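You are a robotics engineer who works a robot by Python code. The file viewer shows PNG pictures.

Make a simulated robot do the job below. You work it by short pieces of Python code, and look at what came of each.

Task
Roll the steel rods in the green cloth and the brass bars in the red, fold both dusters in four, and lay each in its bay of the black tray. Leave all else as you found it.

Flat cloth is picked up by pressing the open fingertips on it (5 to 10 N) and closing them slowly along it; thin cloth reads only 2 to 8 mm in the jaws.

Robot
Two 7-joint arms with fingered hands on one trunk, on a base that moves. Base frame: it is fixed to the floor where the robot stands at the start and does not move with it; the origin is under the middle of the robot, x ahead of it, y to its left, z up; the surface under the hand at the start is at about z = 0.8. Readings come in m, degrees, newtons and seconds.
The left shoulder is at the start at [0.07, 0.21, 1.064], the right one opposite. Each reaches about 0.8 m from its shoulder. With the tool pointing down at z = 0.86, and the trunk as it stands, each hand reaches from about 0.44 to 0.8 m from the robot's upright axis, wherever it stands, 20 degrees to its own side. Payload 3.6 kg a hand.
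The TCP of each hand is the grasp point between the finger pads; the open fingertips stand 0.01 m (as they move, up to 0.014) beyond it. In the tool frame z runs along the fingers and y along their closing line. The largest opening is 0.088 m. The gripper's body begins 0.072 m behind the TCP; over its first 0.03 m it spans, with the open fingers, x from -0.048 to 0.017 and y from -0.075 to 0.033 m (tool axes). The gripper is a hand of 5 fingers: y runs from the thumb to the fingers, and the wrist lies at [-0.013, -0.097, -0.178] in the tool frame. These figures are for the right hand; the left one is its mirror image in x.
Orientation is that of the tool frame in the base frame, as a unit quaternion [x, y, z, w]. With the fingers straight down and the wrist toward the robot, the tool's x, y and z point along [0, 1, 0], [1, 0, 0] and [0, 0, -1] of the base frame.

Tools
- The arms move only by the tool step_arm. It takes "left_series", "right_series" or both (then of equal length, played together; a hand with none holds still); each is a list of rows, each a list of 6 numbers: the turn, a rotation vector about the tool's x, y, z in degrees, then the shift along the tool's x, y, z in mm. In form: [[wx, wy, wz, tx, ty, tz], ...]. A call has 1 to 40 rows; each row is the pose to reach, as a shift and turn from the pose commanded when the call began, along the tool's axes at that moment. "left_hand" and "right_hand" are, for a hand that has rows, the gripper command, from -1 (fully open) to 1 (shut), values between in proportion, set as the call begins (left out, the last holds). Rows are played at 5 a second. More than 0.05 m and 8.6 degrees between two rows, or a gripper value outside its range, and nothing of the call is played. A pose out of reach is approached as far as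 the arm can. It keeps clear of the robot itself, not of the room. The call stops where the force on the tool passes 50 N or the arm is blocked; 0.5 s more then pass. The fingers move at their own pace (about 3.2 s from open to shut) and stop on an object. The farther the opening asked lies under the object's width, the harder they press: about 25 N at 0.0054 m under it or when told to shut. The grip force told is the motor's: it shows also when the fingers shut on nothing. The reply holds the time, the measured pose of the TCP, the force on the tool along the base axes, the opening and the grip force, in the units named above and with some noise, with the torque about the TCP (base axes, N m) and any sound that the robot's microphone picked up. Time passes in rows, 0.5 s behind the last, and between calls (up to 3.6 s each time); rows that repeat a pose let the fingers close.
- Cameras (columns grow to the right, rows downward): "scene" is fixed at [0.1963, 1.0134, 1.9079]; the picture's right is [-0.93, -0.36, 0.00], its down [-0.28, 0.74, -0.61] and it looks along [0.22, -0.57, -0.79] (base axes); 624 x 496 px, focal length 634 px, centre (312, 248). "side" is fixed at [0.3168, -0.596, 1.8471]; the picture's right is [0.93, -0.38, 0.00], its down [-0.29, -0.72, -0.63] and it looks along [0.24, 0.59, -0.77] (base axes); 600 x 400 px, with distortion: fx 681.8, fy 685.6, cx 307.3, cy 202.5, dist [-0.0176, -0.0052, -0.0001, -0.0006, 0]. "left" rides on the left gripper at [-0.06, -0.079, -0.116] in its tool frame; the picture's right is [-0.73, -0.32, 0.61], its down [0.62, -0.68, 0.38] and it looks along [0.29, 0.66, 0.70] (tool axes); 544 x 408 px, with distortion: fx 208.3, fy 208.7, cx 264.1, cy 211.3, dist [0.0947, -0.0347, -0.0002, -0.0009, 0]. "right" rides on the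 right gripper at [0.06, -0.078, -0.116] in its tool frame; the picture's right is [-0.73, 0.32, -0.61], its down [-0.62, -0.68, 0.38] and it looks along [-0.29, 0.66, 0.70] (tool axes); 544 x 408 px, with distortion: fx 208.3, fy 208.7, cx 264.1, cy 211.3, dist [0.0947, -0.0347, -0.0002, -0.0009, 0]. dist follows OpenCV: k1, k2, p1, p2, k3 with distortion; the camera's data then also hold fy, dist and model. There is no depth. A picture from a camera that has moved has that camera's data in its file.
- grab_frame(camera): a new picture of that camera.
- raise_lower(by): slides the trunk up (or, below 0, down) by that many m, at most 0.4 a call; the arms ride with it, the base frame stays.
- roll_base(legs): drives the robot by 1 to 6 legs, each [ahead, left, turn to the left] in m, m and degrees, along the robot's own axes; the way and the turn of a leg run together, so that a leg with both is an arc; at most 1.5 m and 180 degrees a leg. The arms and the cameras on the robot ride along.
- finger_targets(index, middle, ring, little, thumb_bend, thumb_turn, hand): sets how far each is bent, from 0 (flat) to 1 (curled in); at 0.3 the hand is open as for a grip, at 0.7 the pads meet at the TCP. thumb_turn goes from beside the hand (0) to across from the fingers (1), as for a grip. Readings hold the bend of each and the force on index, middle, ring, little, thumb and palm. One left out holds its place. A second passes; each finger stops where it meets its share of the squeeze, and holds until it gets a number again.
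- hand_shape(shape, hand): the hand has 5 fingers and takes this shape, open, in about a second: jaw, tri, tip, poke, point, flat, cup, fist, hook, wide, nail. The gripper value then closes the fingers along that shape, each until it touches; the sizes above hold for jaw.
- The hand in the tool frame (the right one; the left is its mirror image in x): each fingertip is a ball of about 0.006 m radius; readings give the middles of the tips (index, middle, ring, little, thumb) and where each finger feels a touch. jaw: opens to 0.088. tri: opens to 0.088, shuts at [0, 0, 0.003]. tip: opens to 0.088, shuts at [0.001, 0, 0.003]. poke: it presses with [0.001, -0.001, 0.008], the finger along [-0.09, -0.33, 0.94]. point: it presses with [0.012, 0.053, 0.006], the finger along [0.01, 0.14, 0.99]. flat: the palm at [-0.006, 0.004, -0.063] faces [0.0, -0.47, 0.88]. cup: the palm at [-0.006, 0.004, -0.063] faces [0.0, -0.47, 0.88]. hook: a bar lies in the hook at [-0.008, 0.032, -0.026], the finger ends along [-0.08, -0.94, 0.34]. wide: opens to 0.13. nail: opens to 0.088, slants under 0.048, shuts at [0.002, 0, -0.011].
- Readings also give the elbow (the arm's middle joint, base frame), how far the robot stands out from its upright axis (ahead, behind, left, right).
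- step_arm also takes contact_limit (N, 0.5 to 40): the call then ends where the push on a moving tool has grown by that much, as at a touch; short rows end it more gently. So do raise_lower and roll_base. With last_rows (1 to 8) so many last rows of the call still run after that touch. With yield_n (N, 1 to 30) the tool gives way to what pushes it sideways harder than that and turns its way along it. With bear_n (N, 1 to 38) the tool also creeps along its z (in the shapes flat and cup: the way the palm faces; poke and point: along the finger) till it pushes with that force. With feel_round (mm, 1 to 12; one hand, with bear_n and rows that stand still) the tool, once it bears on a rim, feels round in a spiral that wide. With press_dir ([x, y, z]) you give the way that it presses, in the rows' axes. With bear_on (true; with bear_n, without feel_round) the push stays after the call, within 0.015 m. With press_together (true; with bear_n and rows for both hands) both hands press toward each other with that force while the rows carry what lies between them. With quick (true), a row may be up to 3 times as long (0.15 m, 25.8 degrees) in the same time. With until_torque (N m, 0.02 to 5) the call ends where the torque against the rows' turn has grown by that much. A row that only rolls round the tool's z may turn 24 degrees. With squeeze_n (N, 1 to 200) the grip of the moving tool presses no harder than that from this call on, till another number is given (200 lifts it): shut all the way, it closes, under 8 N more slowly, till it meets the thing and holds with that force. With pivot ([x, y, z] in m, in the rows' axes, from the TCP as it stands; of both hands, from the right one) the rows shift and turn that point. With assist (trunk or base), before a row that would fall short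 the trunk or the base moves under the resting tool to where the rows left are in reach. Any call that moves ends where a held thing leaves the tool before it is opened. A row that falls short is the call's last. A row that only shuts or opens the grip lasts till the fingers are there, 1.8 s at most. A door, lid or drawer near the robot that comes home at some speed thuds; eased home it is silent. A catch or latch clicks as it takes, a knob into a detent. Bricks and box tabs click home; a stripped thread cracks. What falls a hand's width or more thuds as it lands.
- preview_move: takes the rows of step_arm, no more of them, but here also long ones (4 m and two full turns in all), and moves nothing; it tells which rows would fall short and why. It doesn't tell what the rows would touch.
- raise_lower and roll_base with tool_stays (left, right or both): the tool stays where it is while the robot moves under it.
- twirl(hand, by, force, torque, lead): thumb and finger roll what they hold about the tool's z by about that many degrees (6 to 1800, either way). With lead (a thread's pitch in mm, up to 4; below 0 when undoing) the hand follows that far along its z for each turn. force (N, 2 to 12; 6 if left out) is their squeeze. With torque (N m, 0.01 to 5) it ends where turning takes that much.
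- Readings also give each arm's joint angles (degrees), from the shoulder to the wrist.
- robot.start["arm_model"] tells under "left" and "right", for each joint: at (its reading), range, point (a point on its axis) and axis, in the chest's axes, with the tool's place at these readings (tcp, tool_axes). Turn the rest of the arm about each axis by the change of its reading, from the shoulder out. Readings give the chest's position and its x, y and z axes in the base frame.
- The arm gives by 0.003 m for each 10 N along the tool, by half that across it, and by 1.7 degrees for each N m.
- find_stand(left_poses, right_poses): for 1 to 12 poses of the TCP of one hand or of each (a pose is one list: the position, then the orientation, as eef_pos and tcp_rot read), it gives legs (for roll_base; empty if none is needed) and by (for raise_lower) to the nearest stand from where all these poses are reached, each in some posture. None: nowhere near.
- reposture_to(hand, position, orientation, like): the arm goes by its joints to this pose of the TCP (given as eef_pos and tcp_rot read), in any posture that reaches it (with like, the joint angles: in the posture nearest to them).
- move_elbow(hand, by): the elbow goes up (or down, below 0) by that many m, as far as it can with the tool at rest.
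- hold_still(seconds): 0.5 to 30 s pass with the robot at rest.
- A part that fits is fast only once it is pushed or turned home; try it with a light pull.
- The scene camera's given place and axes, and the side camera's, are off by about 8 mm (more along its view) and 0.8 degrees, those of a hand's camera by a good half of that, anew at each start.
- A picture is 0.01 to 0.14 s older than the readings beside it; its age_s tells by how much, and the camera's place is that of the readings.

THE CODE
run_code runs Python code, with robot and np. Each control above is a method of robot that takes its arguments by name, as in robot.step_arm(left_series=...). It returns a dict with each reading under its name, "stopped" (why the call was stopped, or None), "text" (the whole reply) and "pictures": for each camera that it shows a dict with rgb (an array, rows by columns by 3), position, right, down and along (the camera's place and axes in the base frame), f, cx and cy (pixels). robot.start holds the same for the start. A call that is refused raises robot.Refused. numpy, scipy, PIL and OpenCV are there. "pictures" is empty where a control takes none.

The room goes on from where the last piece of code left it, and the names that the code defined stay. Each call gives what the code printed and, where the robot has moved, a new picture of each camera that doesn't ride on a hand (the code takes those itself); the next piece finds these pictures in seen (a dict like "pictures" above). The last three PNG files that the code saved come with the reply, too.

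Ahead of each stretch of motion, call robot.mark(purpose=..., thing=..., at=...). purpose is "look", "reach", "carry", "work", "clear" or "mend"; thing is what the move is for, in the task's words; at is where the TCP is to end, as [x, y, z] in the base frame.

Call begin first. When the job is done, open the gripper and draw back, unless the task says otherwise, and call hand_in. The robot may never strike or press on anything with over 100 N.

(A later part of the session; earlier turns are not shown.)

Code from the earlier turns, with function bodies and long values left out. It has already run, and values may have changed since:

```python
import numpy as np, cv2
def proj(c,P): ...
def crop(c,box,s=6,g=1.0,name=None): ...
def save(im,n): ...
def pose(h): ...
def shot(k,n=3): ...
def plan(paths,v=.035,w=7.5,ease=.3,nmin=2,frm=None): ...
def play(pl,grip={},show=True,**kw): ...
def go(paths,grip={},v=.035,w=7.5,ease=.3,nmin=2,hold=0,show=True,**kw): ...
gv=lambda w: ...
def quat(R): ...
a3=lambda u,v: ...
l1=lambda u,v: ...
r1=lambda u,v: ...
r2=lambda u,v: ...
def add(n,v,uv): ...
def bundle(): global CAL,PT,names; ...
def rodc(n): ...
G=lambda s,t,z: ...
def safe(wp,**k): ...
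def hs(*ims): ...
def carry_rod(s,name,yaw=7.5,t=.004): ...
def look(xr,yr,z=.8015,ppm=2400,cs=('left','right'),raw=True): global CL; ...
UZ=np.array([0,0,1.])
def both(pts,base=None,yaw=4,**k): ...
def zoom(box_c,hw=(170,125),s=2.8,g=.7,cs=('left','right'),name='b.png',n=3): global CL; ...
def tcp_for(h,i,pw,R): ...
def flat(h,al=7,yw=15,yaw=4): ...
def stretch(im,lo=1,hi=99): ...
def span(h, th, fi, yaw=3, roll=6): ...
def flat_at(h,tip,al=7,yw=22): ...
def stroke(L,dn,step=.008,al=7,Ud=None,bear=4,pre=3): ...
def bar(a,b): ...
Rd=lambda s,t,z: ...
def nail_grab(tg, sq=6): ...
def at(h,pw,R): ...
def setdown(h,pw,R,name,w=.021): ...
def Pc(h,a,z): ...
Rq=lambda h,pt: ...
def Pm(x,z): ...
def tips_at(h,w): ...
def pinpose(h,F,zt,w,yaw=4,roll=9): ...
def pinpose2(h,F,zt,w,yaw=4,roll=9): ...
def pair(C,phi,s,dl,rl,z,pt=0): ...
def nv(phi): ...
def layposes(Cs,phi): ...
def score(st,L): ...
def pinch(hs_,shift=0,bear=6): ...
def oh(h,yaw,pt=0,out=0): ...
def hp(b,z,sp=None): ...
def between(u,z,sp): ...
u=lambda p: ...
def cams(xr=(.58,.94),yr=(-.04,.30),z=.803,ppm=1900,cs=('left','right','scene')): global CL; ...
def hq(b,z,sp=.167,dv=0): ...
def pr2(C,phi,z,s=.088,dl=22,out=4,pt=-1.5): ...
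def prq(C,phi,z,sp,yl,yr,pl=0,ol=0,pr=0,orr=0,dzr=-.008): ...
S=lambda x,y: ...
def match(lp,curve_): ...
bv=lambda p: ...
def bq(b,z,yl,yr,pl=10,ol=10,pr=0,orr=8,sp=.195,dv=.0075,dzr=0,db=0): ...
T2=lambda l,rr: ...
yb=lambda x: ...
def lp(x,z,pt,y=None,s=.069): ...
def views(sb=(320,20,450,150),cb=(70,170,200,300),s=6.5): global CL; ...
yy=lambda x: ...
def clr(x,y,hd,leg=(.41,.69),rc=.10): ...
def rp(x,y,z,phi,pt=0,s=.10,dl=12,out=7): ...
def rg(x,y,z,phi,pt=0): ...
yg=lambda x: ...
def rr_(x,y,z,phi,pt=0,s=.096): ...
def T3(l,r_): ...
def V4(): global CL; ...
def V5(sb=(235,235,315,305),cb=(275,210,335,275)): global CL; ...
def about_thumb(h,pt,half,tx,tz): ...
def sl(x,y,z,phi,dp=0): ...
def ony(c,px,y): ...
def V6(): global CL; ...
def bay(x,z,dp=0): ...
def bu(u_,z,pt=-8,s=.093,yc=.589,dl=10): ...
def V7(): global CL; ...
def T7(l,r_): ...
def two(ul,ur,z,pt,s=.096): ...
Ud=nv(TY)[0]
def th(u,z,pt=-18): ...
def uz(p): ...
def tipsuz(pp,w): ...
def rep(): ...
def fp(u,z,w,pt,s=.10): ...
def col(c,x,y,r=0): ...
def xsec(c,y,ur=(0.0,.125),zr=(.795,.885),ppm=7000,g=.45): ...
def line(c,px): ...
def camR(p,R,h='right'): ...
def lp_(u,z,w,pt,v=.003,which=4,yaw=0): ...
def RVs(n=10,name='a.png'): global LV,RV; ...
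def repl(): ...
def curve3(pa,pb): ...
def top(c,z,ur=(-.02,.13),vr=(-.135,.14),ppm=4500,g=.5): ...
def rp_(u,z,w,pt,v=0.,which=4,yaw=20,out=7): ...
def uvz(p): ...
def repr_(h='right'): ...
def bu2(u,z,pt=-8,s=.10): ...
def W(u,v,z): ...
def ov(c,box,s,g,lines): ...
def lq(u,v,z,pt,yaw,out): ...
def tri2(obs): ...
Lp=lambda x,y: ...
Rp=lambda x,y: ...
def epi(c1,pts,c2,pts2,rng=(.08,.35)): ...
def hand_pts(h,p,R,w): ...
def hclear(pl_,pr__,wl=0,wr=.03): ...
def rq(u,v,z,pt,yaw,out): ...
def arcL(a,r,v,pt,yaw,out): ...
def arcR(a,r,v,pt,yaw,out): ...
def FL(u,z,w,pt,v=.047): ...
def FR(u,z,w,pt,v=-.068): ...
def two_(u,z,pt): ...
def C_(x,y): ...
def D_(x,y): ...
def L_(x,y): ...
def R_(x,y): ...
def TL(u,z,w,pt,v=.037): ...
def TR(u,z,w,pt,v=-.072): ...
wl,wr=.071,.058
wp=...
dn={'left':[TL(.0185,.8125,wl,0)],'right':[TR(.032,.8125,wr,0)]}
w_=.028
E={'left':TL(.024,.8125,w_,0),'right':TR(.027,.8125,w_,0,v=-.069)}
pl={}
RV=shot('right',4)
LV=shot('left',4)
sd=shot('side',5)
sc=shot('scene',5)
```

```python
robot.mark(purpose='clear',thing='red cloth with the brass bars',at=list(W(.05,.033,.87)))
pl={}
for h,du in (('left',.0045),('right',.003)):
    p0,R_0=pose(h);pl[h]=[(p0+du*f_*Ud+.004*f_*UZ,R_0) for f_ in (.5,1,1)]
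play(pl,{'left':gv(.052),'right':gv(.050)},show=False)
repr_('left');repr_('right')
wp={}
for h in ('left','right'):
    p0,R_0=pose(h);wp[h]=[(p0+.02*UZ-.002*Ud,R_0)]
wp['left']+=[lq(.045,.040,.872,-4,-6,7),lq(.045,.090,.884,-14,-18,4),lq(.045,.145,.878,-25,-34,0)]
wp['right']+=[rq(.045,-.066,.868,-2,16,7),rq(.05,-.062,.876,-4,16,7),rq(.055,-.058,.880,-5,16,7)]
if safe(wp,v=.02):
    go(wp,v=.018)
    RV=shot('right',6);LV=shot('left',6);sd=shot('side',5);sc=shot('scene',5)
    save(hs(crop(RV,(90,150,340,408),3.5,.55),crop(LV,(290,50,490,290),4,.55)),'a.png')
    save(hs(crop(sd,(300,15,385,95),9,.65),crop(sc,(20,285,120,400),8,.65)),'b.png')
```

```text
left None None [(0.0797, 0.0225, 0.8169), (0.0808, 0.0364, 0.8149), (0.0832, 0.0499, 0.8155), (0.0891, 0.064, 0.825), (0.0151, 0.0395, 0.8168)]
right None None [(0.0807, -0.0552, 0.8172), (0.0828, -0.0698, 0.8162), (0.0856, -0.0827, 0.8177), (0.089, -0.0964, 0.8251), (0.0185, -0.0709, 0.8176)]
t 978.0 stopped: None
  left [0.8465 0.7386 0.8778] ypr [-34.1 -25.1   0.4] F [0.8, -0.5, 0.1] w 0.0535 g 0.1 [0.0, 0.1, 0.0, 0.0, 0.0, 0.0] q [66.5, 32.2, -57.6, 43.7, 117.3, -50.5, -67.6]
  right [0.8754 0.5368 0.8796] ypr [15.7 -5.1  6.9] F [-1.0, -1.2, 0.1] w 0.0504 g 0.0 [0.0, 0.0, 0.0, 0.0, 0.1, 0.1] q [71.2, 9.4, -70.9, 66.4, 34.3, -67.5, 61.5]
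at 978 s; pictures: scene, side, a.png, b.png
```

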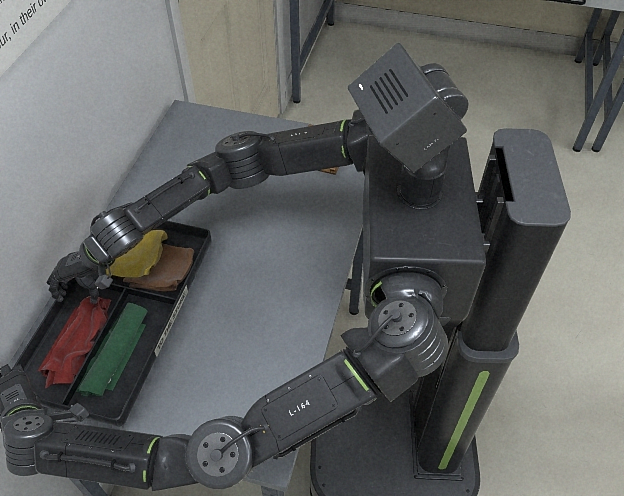

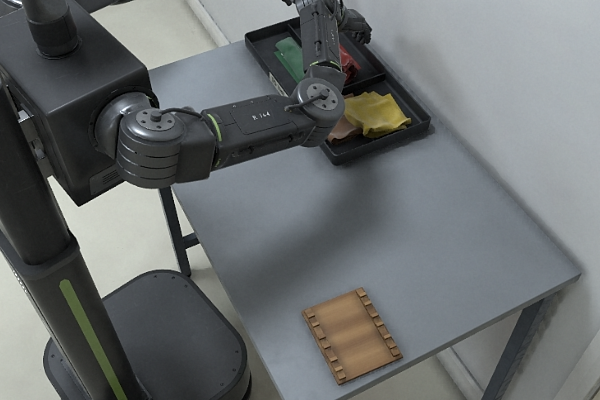

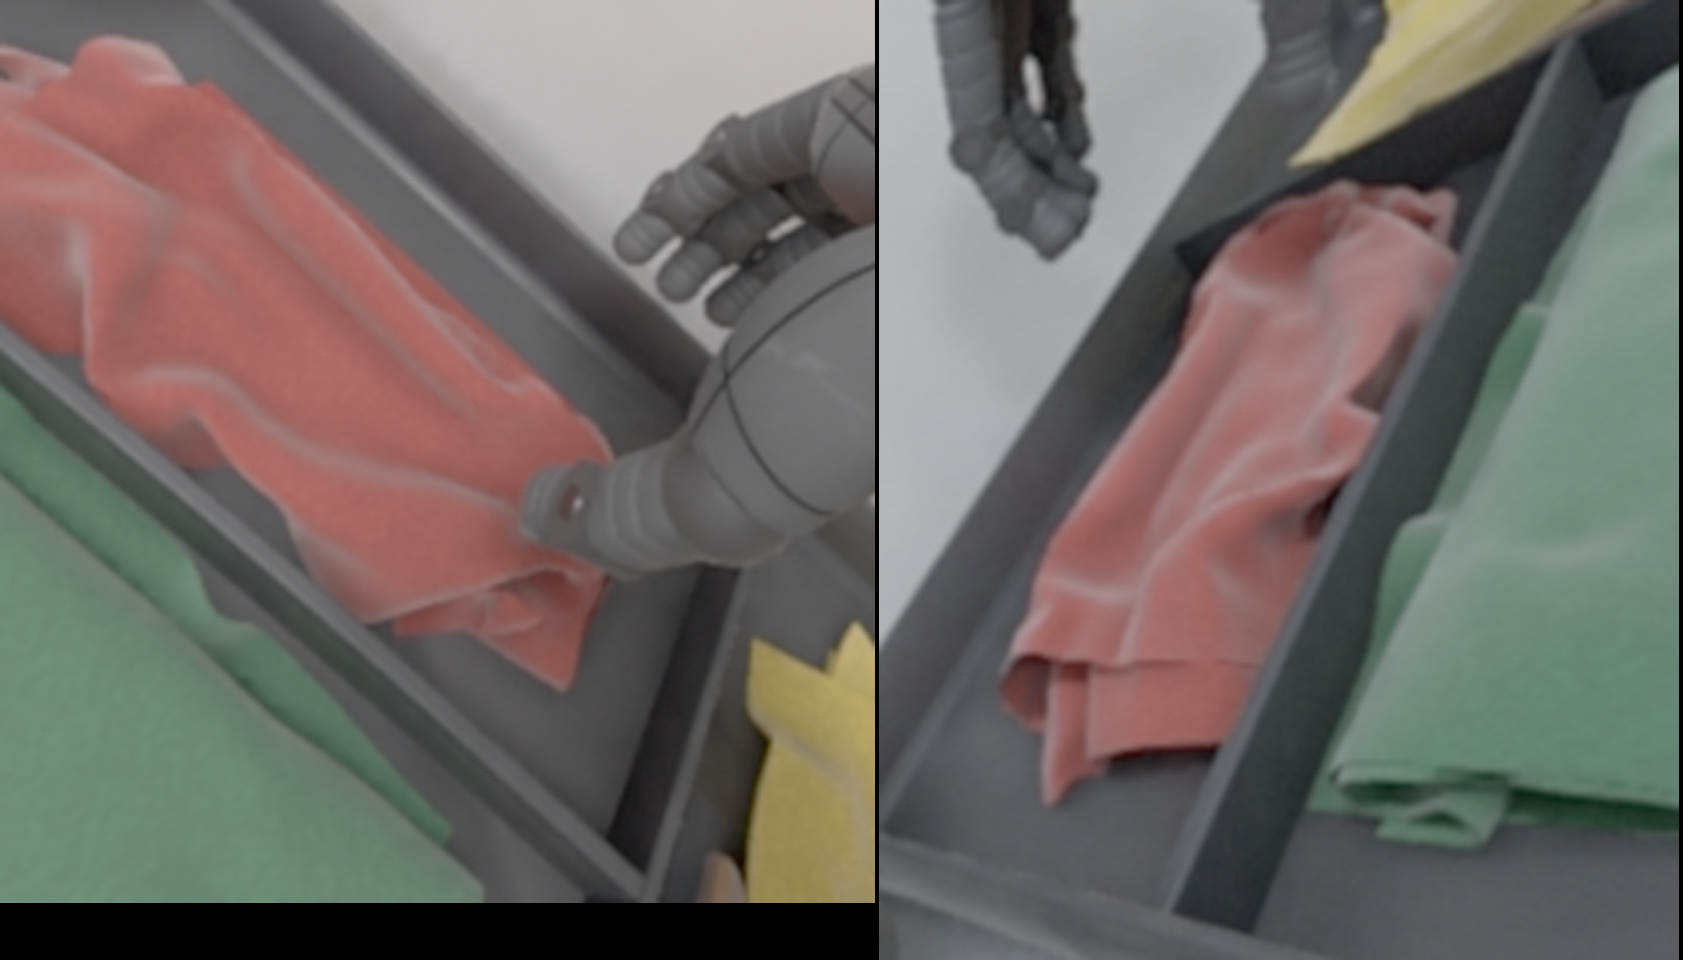

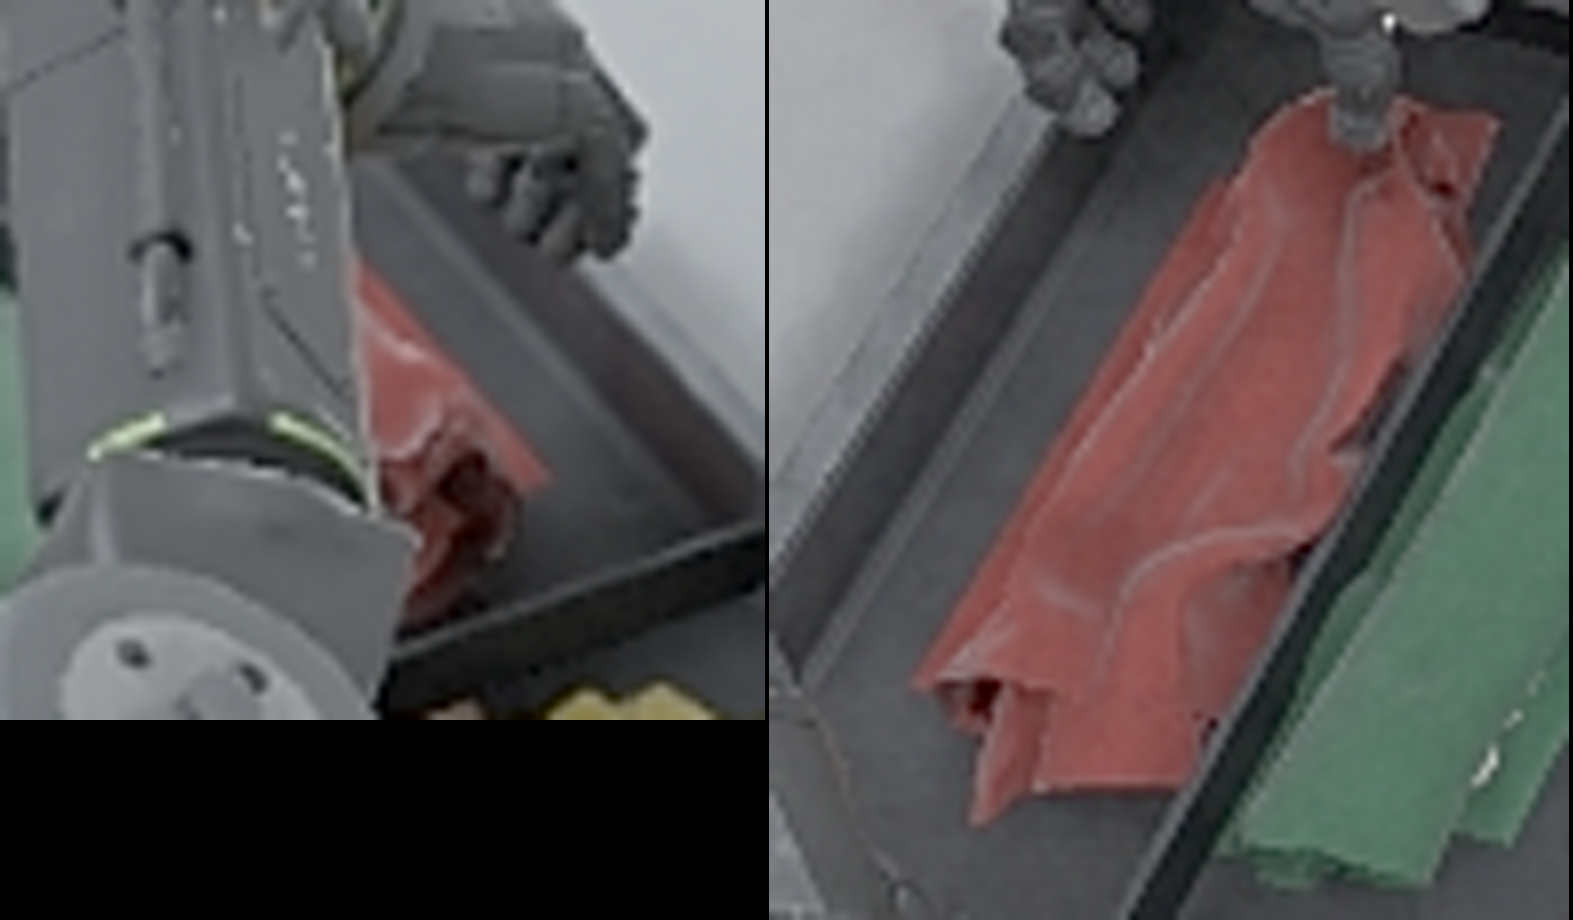

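```python
wp={'right':[rq(.058,-.11,.884,-13,32,4),rq(.062,-.17,.872,-25,53,0)]}
if safe(wp,v=.02):
    robot.mark(purpose='clear',thing='red cloth with the brass bars',at=list(wp['right'][-1][0]))
    go(wp,v=.02)
    RV=shot('right',8);LV=shot('left',8);sd=shot('side',8);sc=shot('scene',8)
    save(hs(crop(RV,(70,40,250,260),4.4,.45),crop(LV,(305,80,445,270),5,.5)),'a.png')
    save(hs(crop(sd,(235,0,445,175),4.4,.75),crop(sc,(0,200,220,430),3.4,.75)),'b.png')
```

```text
t 980.0 stopped: None
  right [0.8921 0.425  0.8725] ypr [ 52.5 -25.    0.3] F [0.0, -0.8, -0.2] w 0.0504 g 0.0 [0.0, 0.0, 0.0, 0.1, 0.1, 0.1] q [65.8, 40.1, -75.9, 86.2, 52.8, -26.3, 21.8]
at 980 s; pictures: scene, side, a.png, b.png
```

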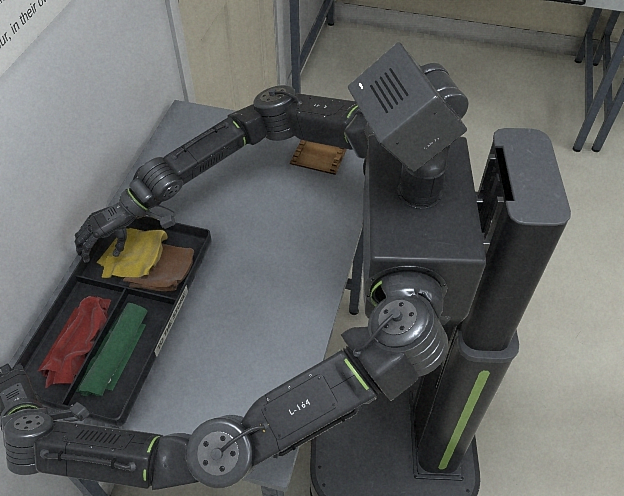

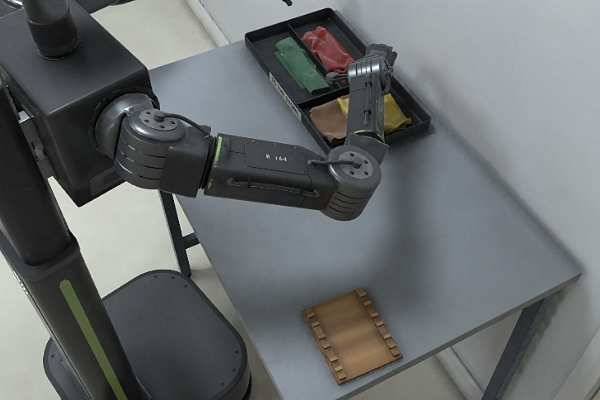

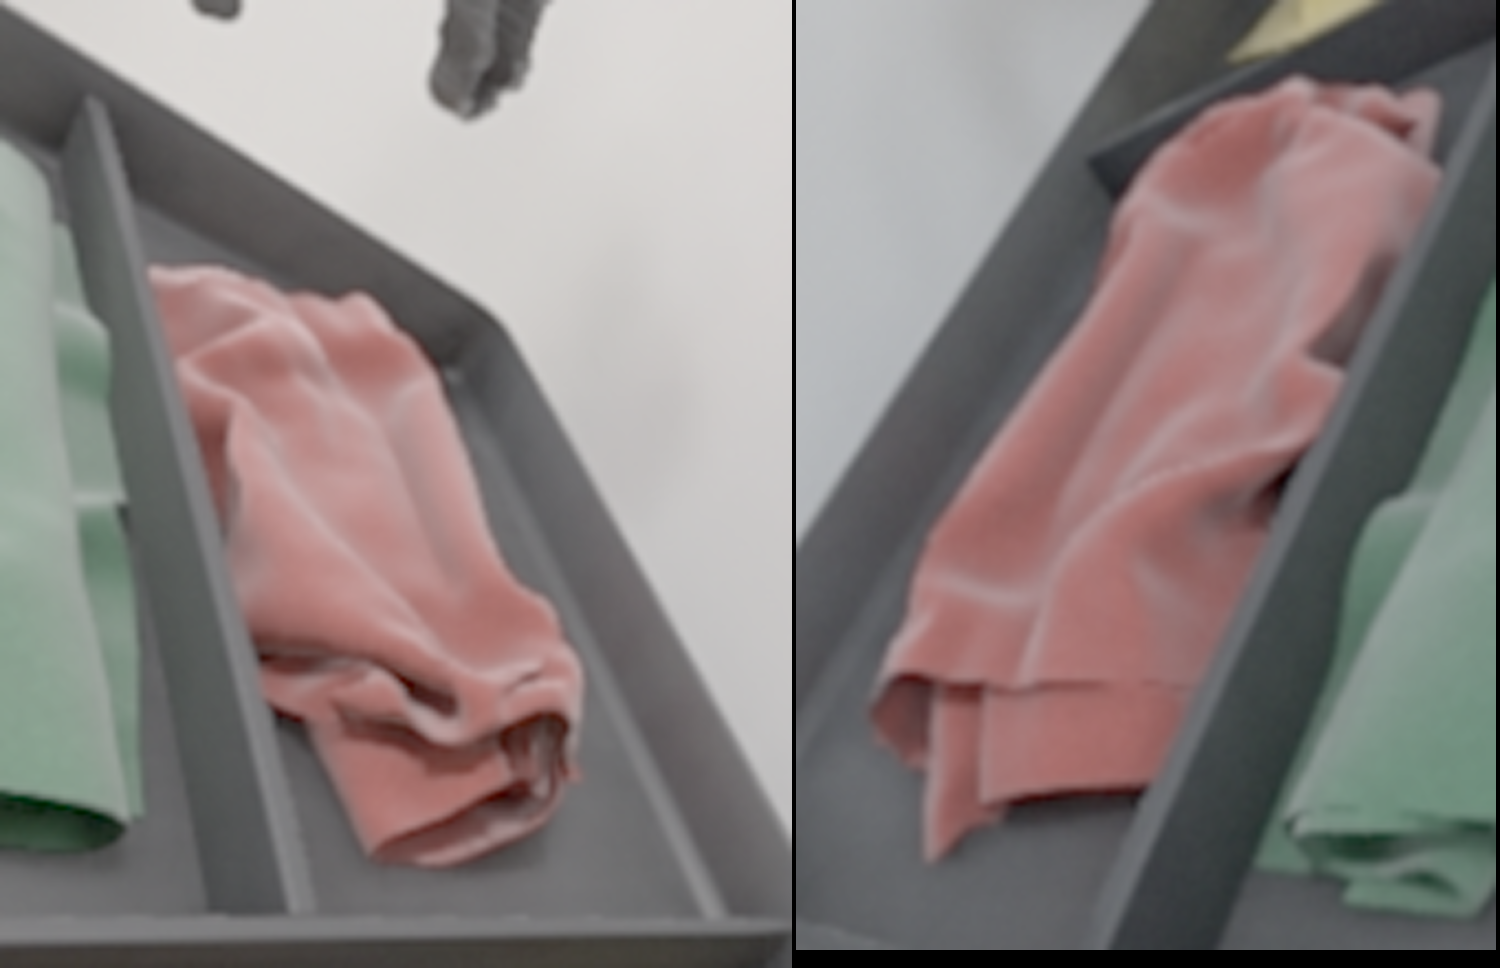

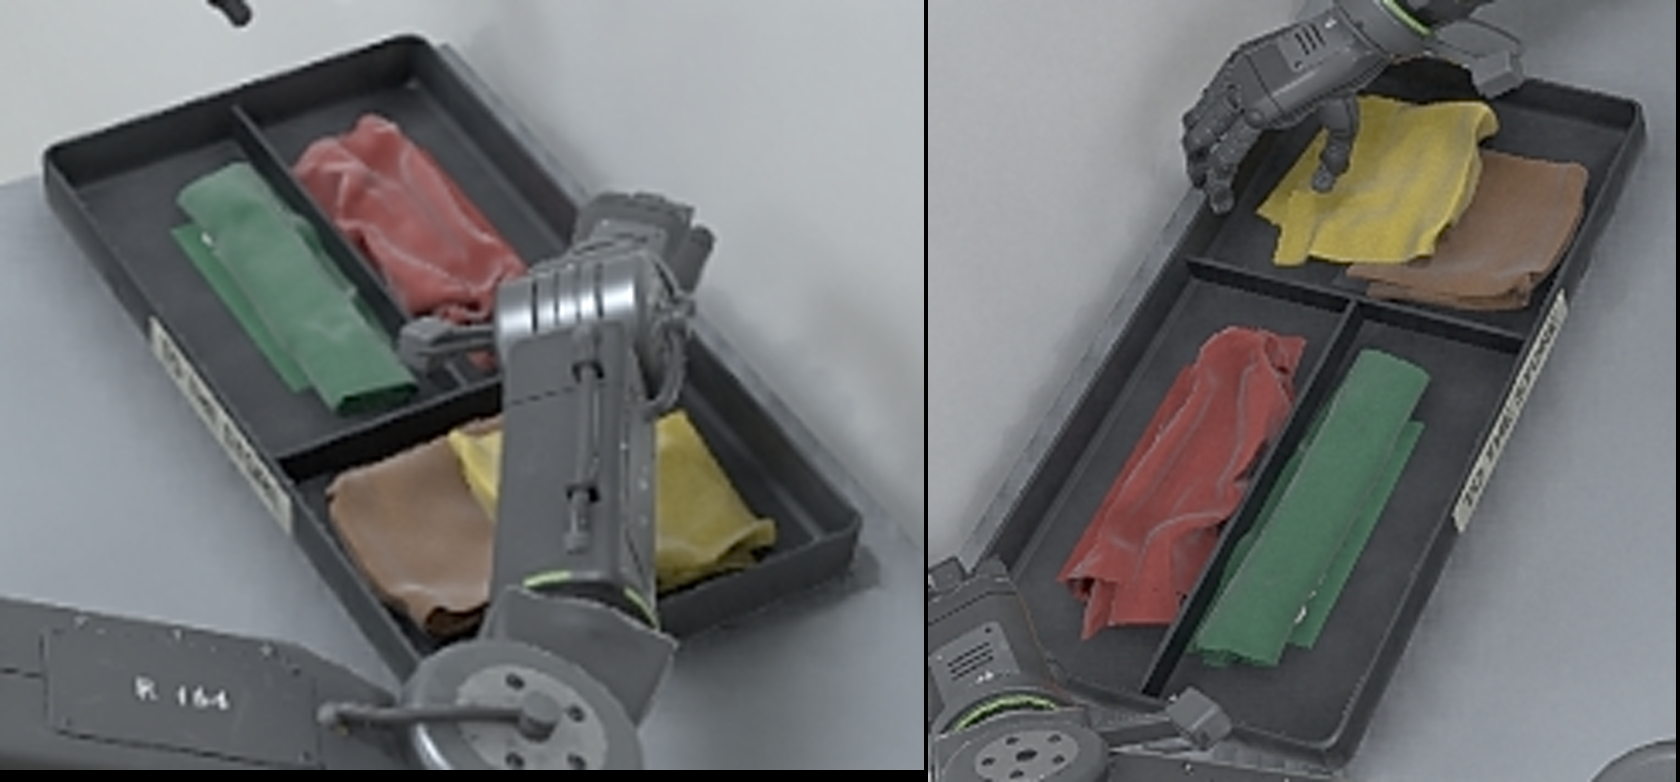

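```python
RV=shot('right',16);LV=shot('left',16)
im=crop(RV,(120,165,215,245),12,.4)
for u_ in (.01,.03,.05,.07):
    for z_ in (.8035,.82,.835):
        q=(proj(RV,W(u_,-.10,z_))[0]-(120,165)+.5)*12;cv2.circle(im,tuple(int(x) for x in q),3,(0,255,0) if z_!=.82 else (255,255,0),-1)
save(im,'a.png')
save(np.vstack([top(sc,.82,ur=(-.11,.12),ppm=3500,g=.7)]),'b.png')
```

```text
at 980 s; pictures: a.png, b.png
```

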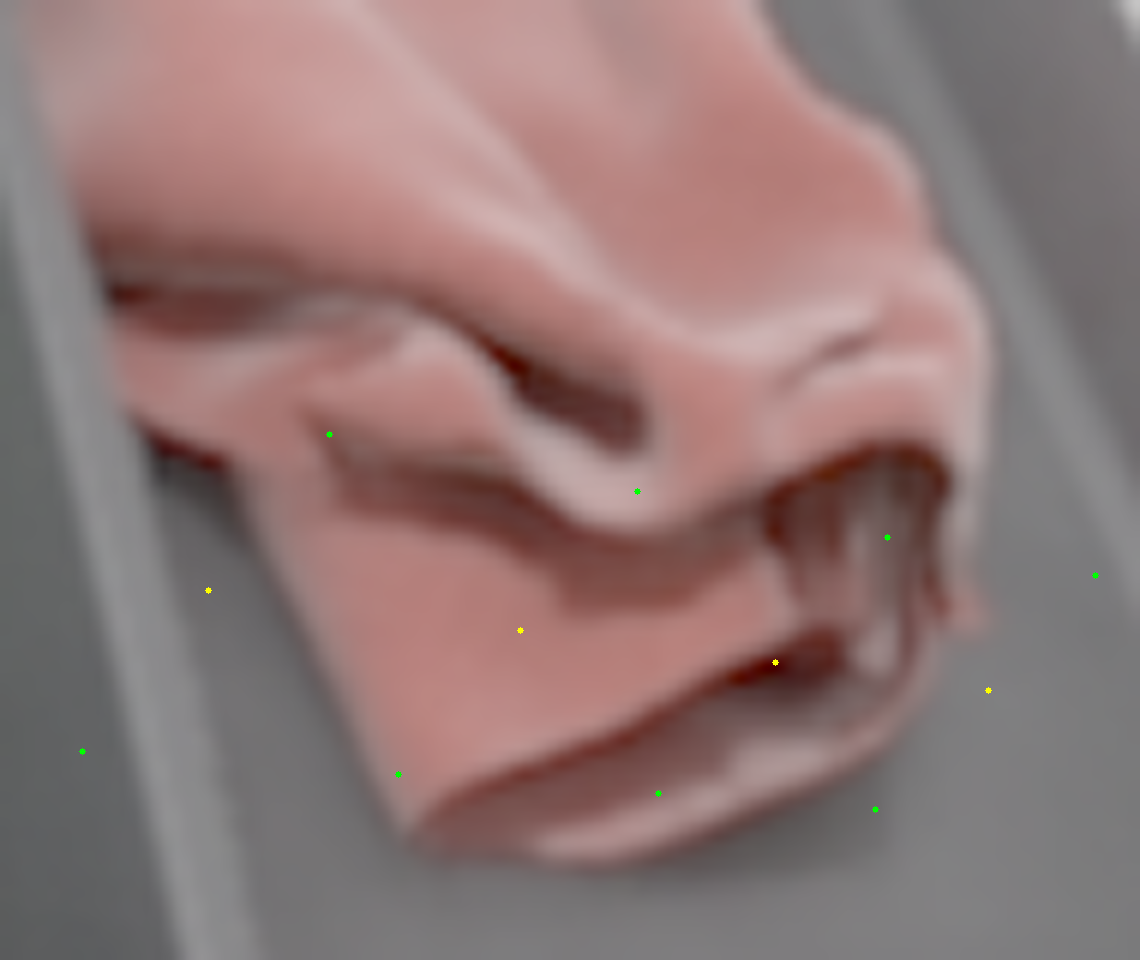

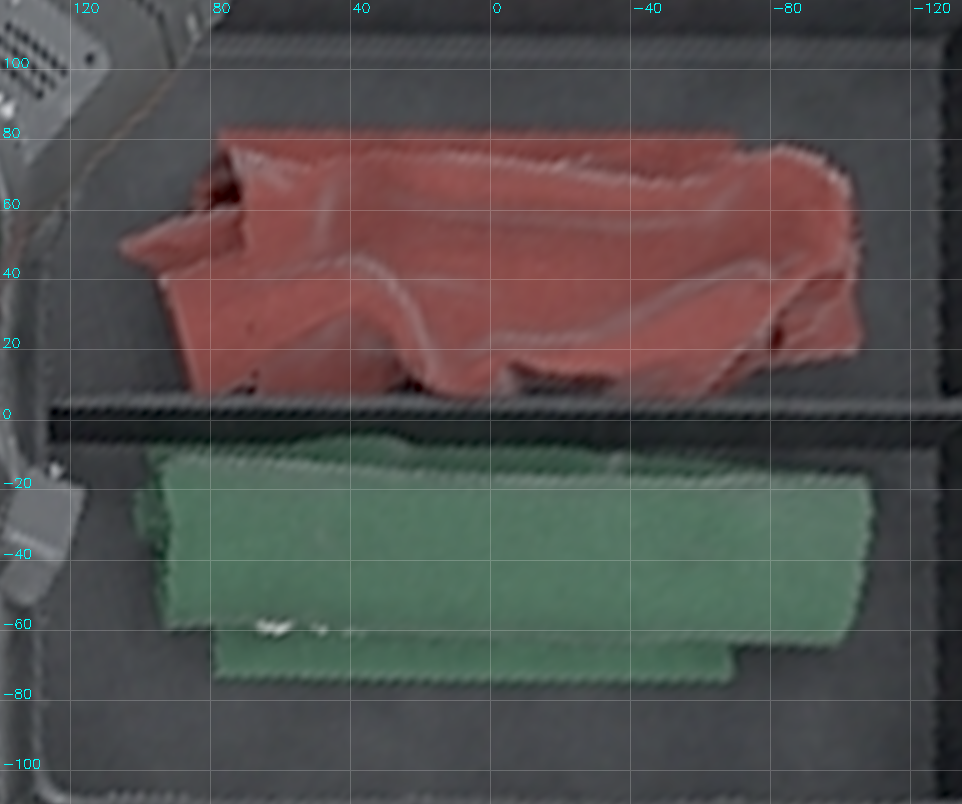

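```python
def two2(u,z,pt,vl=.034,vr=-.062): return {'left':lq(u,vl,z,pt,-4.7,7),'right':rq(u,vr,z,pt,15.3,7)}
A=[two2(.044,.862,-8),two2(.046,.843,-6),two2(.059,.838,-5),two2(.072,.829,-4),two2(.079,.822,-3)]
wp={'left':[lq(.044,.085,.876,-15,-17,4)]+[a['left'] for a in A],'right':[rq(.05,-.11,.876,-15,32,4)]+[a['right'] for a in A]}
D=two2(.080,.8155,-3)
if safe({h:wp[h]+[D[h]] for h in wp},v=.02):
    robot.mark(purpose='work',thing='red cloth with the brass bars',at=list(D['left'][0]))
    pl=plan({h:wp[h][:3] for h in wp},v=.018);pl2=plan({h:wp[h][3:] for h in wp},v=.007,frm={h:wp[h][2] for h in wp})
    for h in pl: pl[h]+=pl2[h]
    print(len(pl['left']))
    play(pl,{'left':1,'right':1},squeeze_n=14)
    go({h:[D[h]] for h in D},v=.002,contact_limit=4,hold=2)
    repr_('left');repr_('right')
    RV=shot('right',4);LV=shot('left',4);sd=shot('side',5);sc=shot('scene',5)
    save(hs(crop(RV,(20,100,320,408),3,.55),crop(LV,(190,100,490,408),3,.6)),'a.png')
    save(hs(crop(sd,(300,15,385,95),9,.65),crop(sc,(20,285,120,400),8,.65)),'b.png')
```

```text
21
t 984.6 stopped: None
  left [0.891  0.6304 0.8222] ypr [-4.2 -2.9 -7.1] F [-0.4, -0.7, 0.7] w 0.0 g 14.3 [0.1, 0.0, 0.0, 0.1, 0.0, 0.1] q [76.4, 16.5, -85.8, 42.8, 85.1, -40.1, 4.4]
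  right [0.8994 0.5347 0.8217] ypr [15.  -3.3  6.6] F [-1.1, -0.5, 0.4] w 0.0 g 14.6 [0.0, 0.0, 0.0, 0.0, 0.0, 0.0] q [67.1, 4.0, -68.0, 51.4, 32.0, -59.0, 55.4]
t 986.1 stopped: None
  left [0.8911 0.6303 0.8159] ypr [-4.2 -2.9 -7.1] F [-0.5, -0.3, 0.2] w 0.0 g 14.0 [0.0, 0.0, 0.0, 0.1, 0.1, 0.0] q [75.6, 15.9, -85.5, 41.5, 85.3, -39.6, 3.3]
  right [0.9011 0.5351 0.8161] ypr [15.1 -2.7  7. ] F [-0.4, -1.3, 2.9] w 0.0 g 14.2 [0.0, 0.0, 0.0, 0.1, 0.0, 0.0] q [67.0, 3.1, -67.7, 48.9, 32.7, -57.7, 54.3]
left [-0.42, -0.49, 0.13] None [(0.0797, 0.0282, 0.8136), (0.0804, 0.043, 0.8112), (0.0828, 0.0566, 0.8129), (0.0856, 0.0709, 0.8204), (0.0773, 0.0345, 0.8144)]
right [-0.68, -0.77, 2.09] None [(0.077, -0.0557, 0.8145), (0.0797, -0.0729, 0.8132), (0.0831, -0.0846, 0.8127), (0.0862, -0.0965, 0.8216), (0.0846, -0.0619, 0.8169)]
at 986 s; pictures: scene, side, a.png, b.png
```

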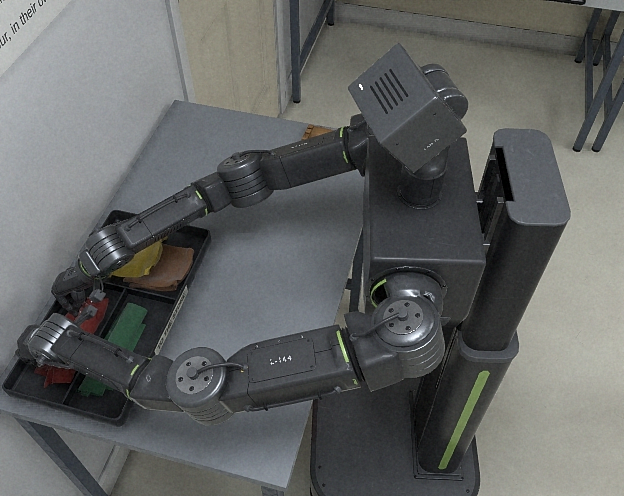

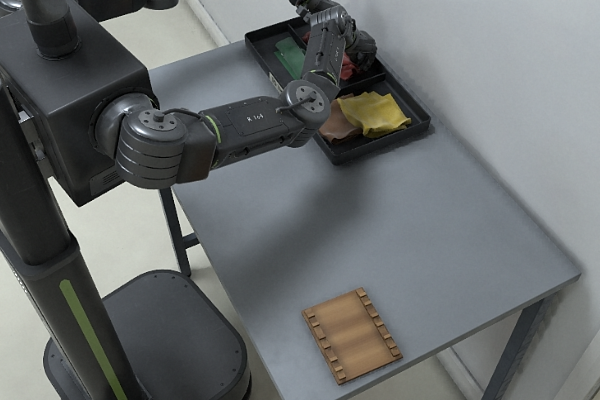

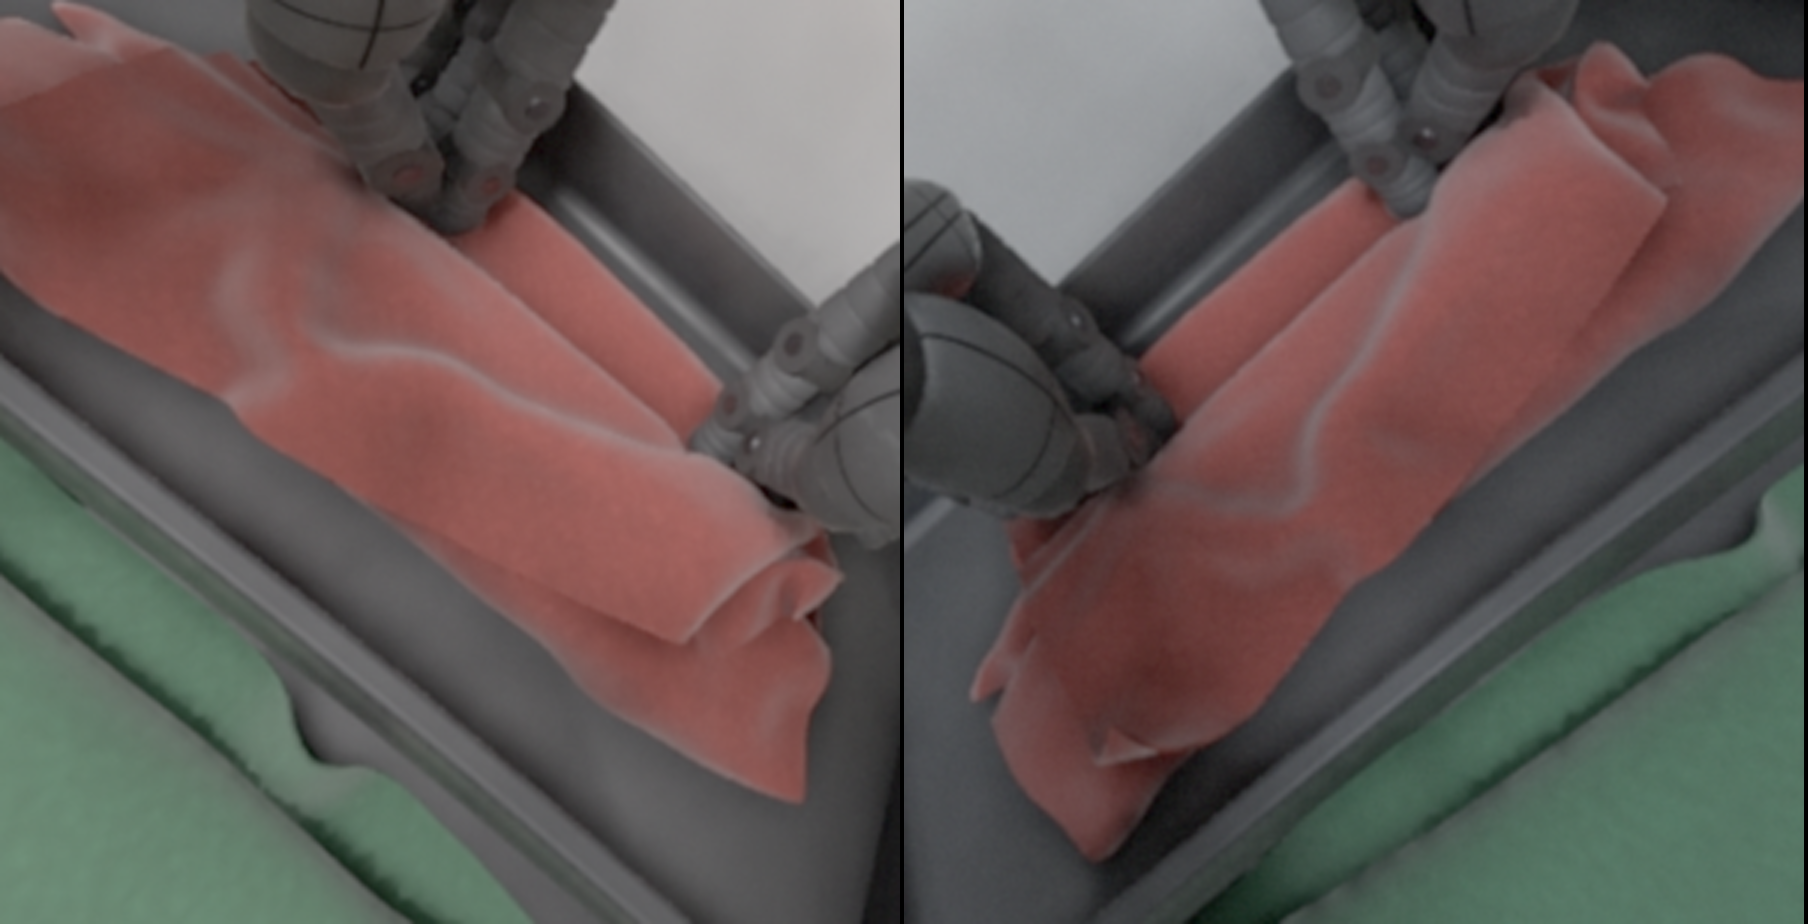

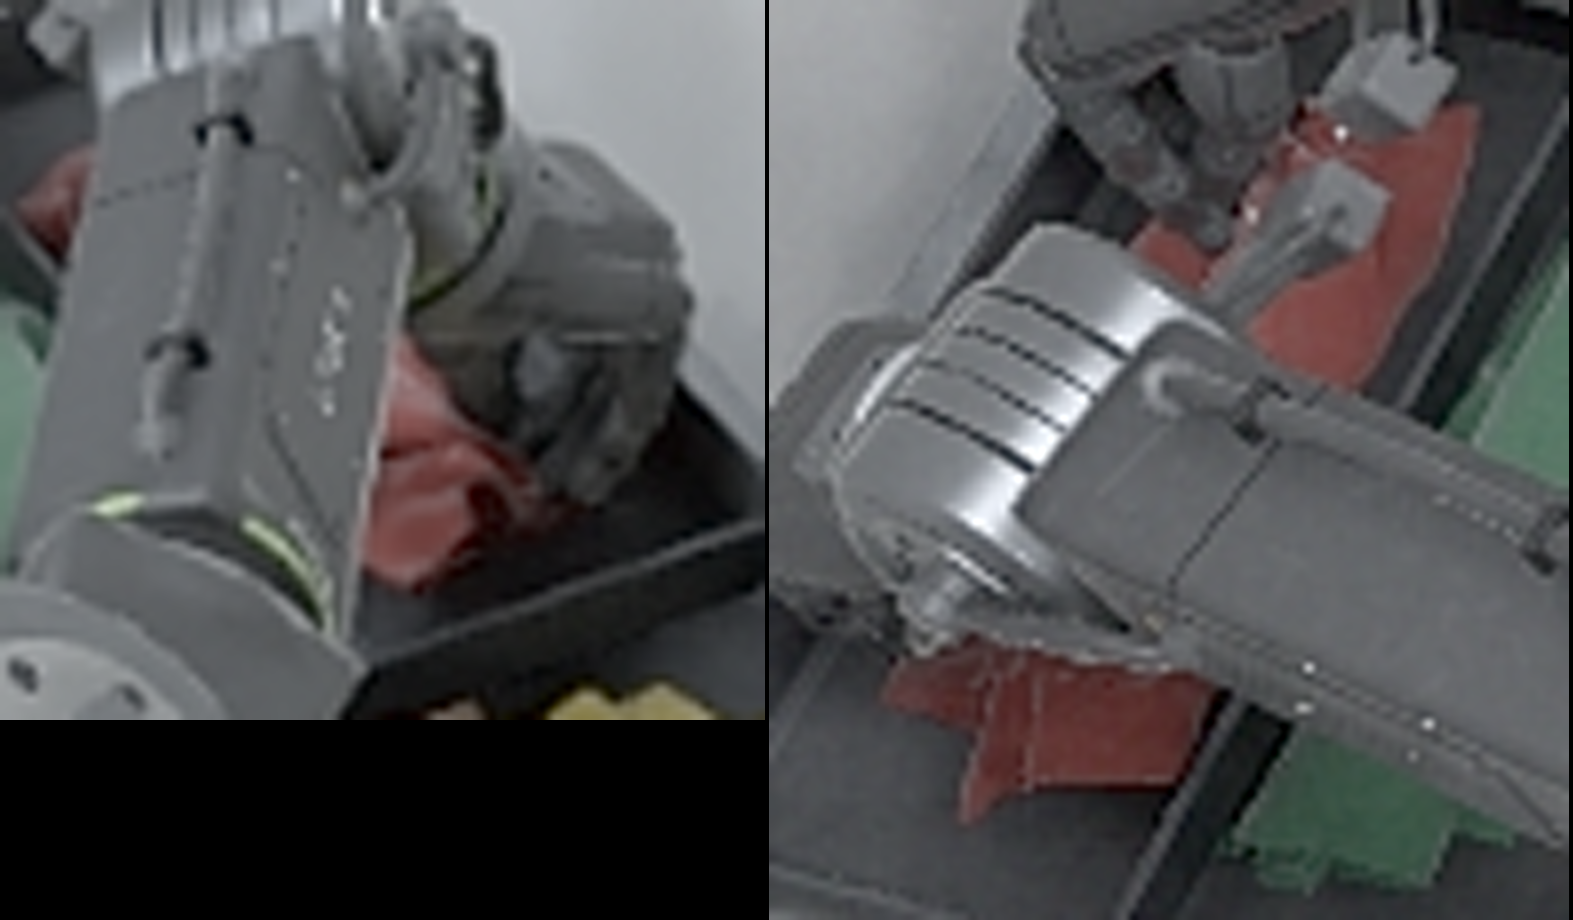

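```python
A=[two2(.081,.834,-3),two2(.076,.852,-4),two2(.066,.862,-5)]
wp={h:[a[h] for a in A] for h in ('left','right')}
if safe(wp,v=.012):
    robot.mark(purpose='reach',thing='red cloth',at=list(two2(.055,.832,-5)['left'][0]))
    go(wp,v=.012)
    RV=shot('right',5);LV=shot('left',5);sd=shot('side',5);sc=shot('scene',5)
    save(hs(crop(RV,(40,120,320,408),3.2,.55),crop(LV,(200,120,490,408),3.2,.6)),'a.png')
    save(np.vstack([top(RV,.818,ur=(0,.115)),top(LV,.818,ur=(0,.115),g=.6)]),'b.png')
```

```text
t 987.9 stopped: None
  left [0.8775 0.629  0.8615] ypr [-4.7 -4.9 -7. ] F [-0.3, 0.0, 0.2] w 0.0 g 2.9 [0.0, 0.0, 0.1, 0.0, 0.1, 0.1] q [80.3, 23.9, -88.6, 57.0, 81.1, -40.5, 14.4]
  right [0.8864 0.5333 0.8604] ypr [14.9 -4.7  7.1] F [0.5, -0.4, -0.3] w 0.0 g 2.9 [0.1, 0.1, 0.0, 0.0, 0.0, 0.1] q [68.8, 8.1, -68.7, 62.2, 32.2, -65.1, 59.6]
at 988 s; pictures: scene, side, a.png, b.png
```

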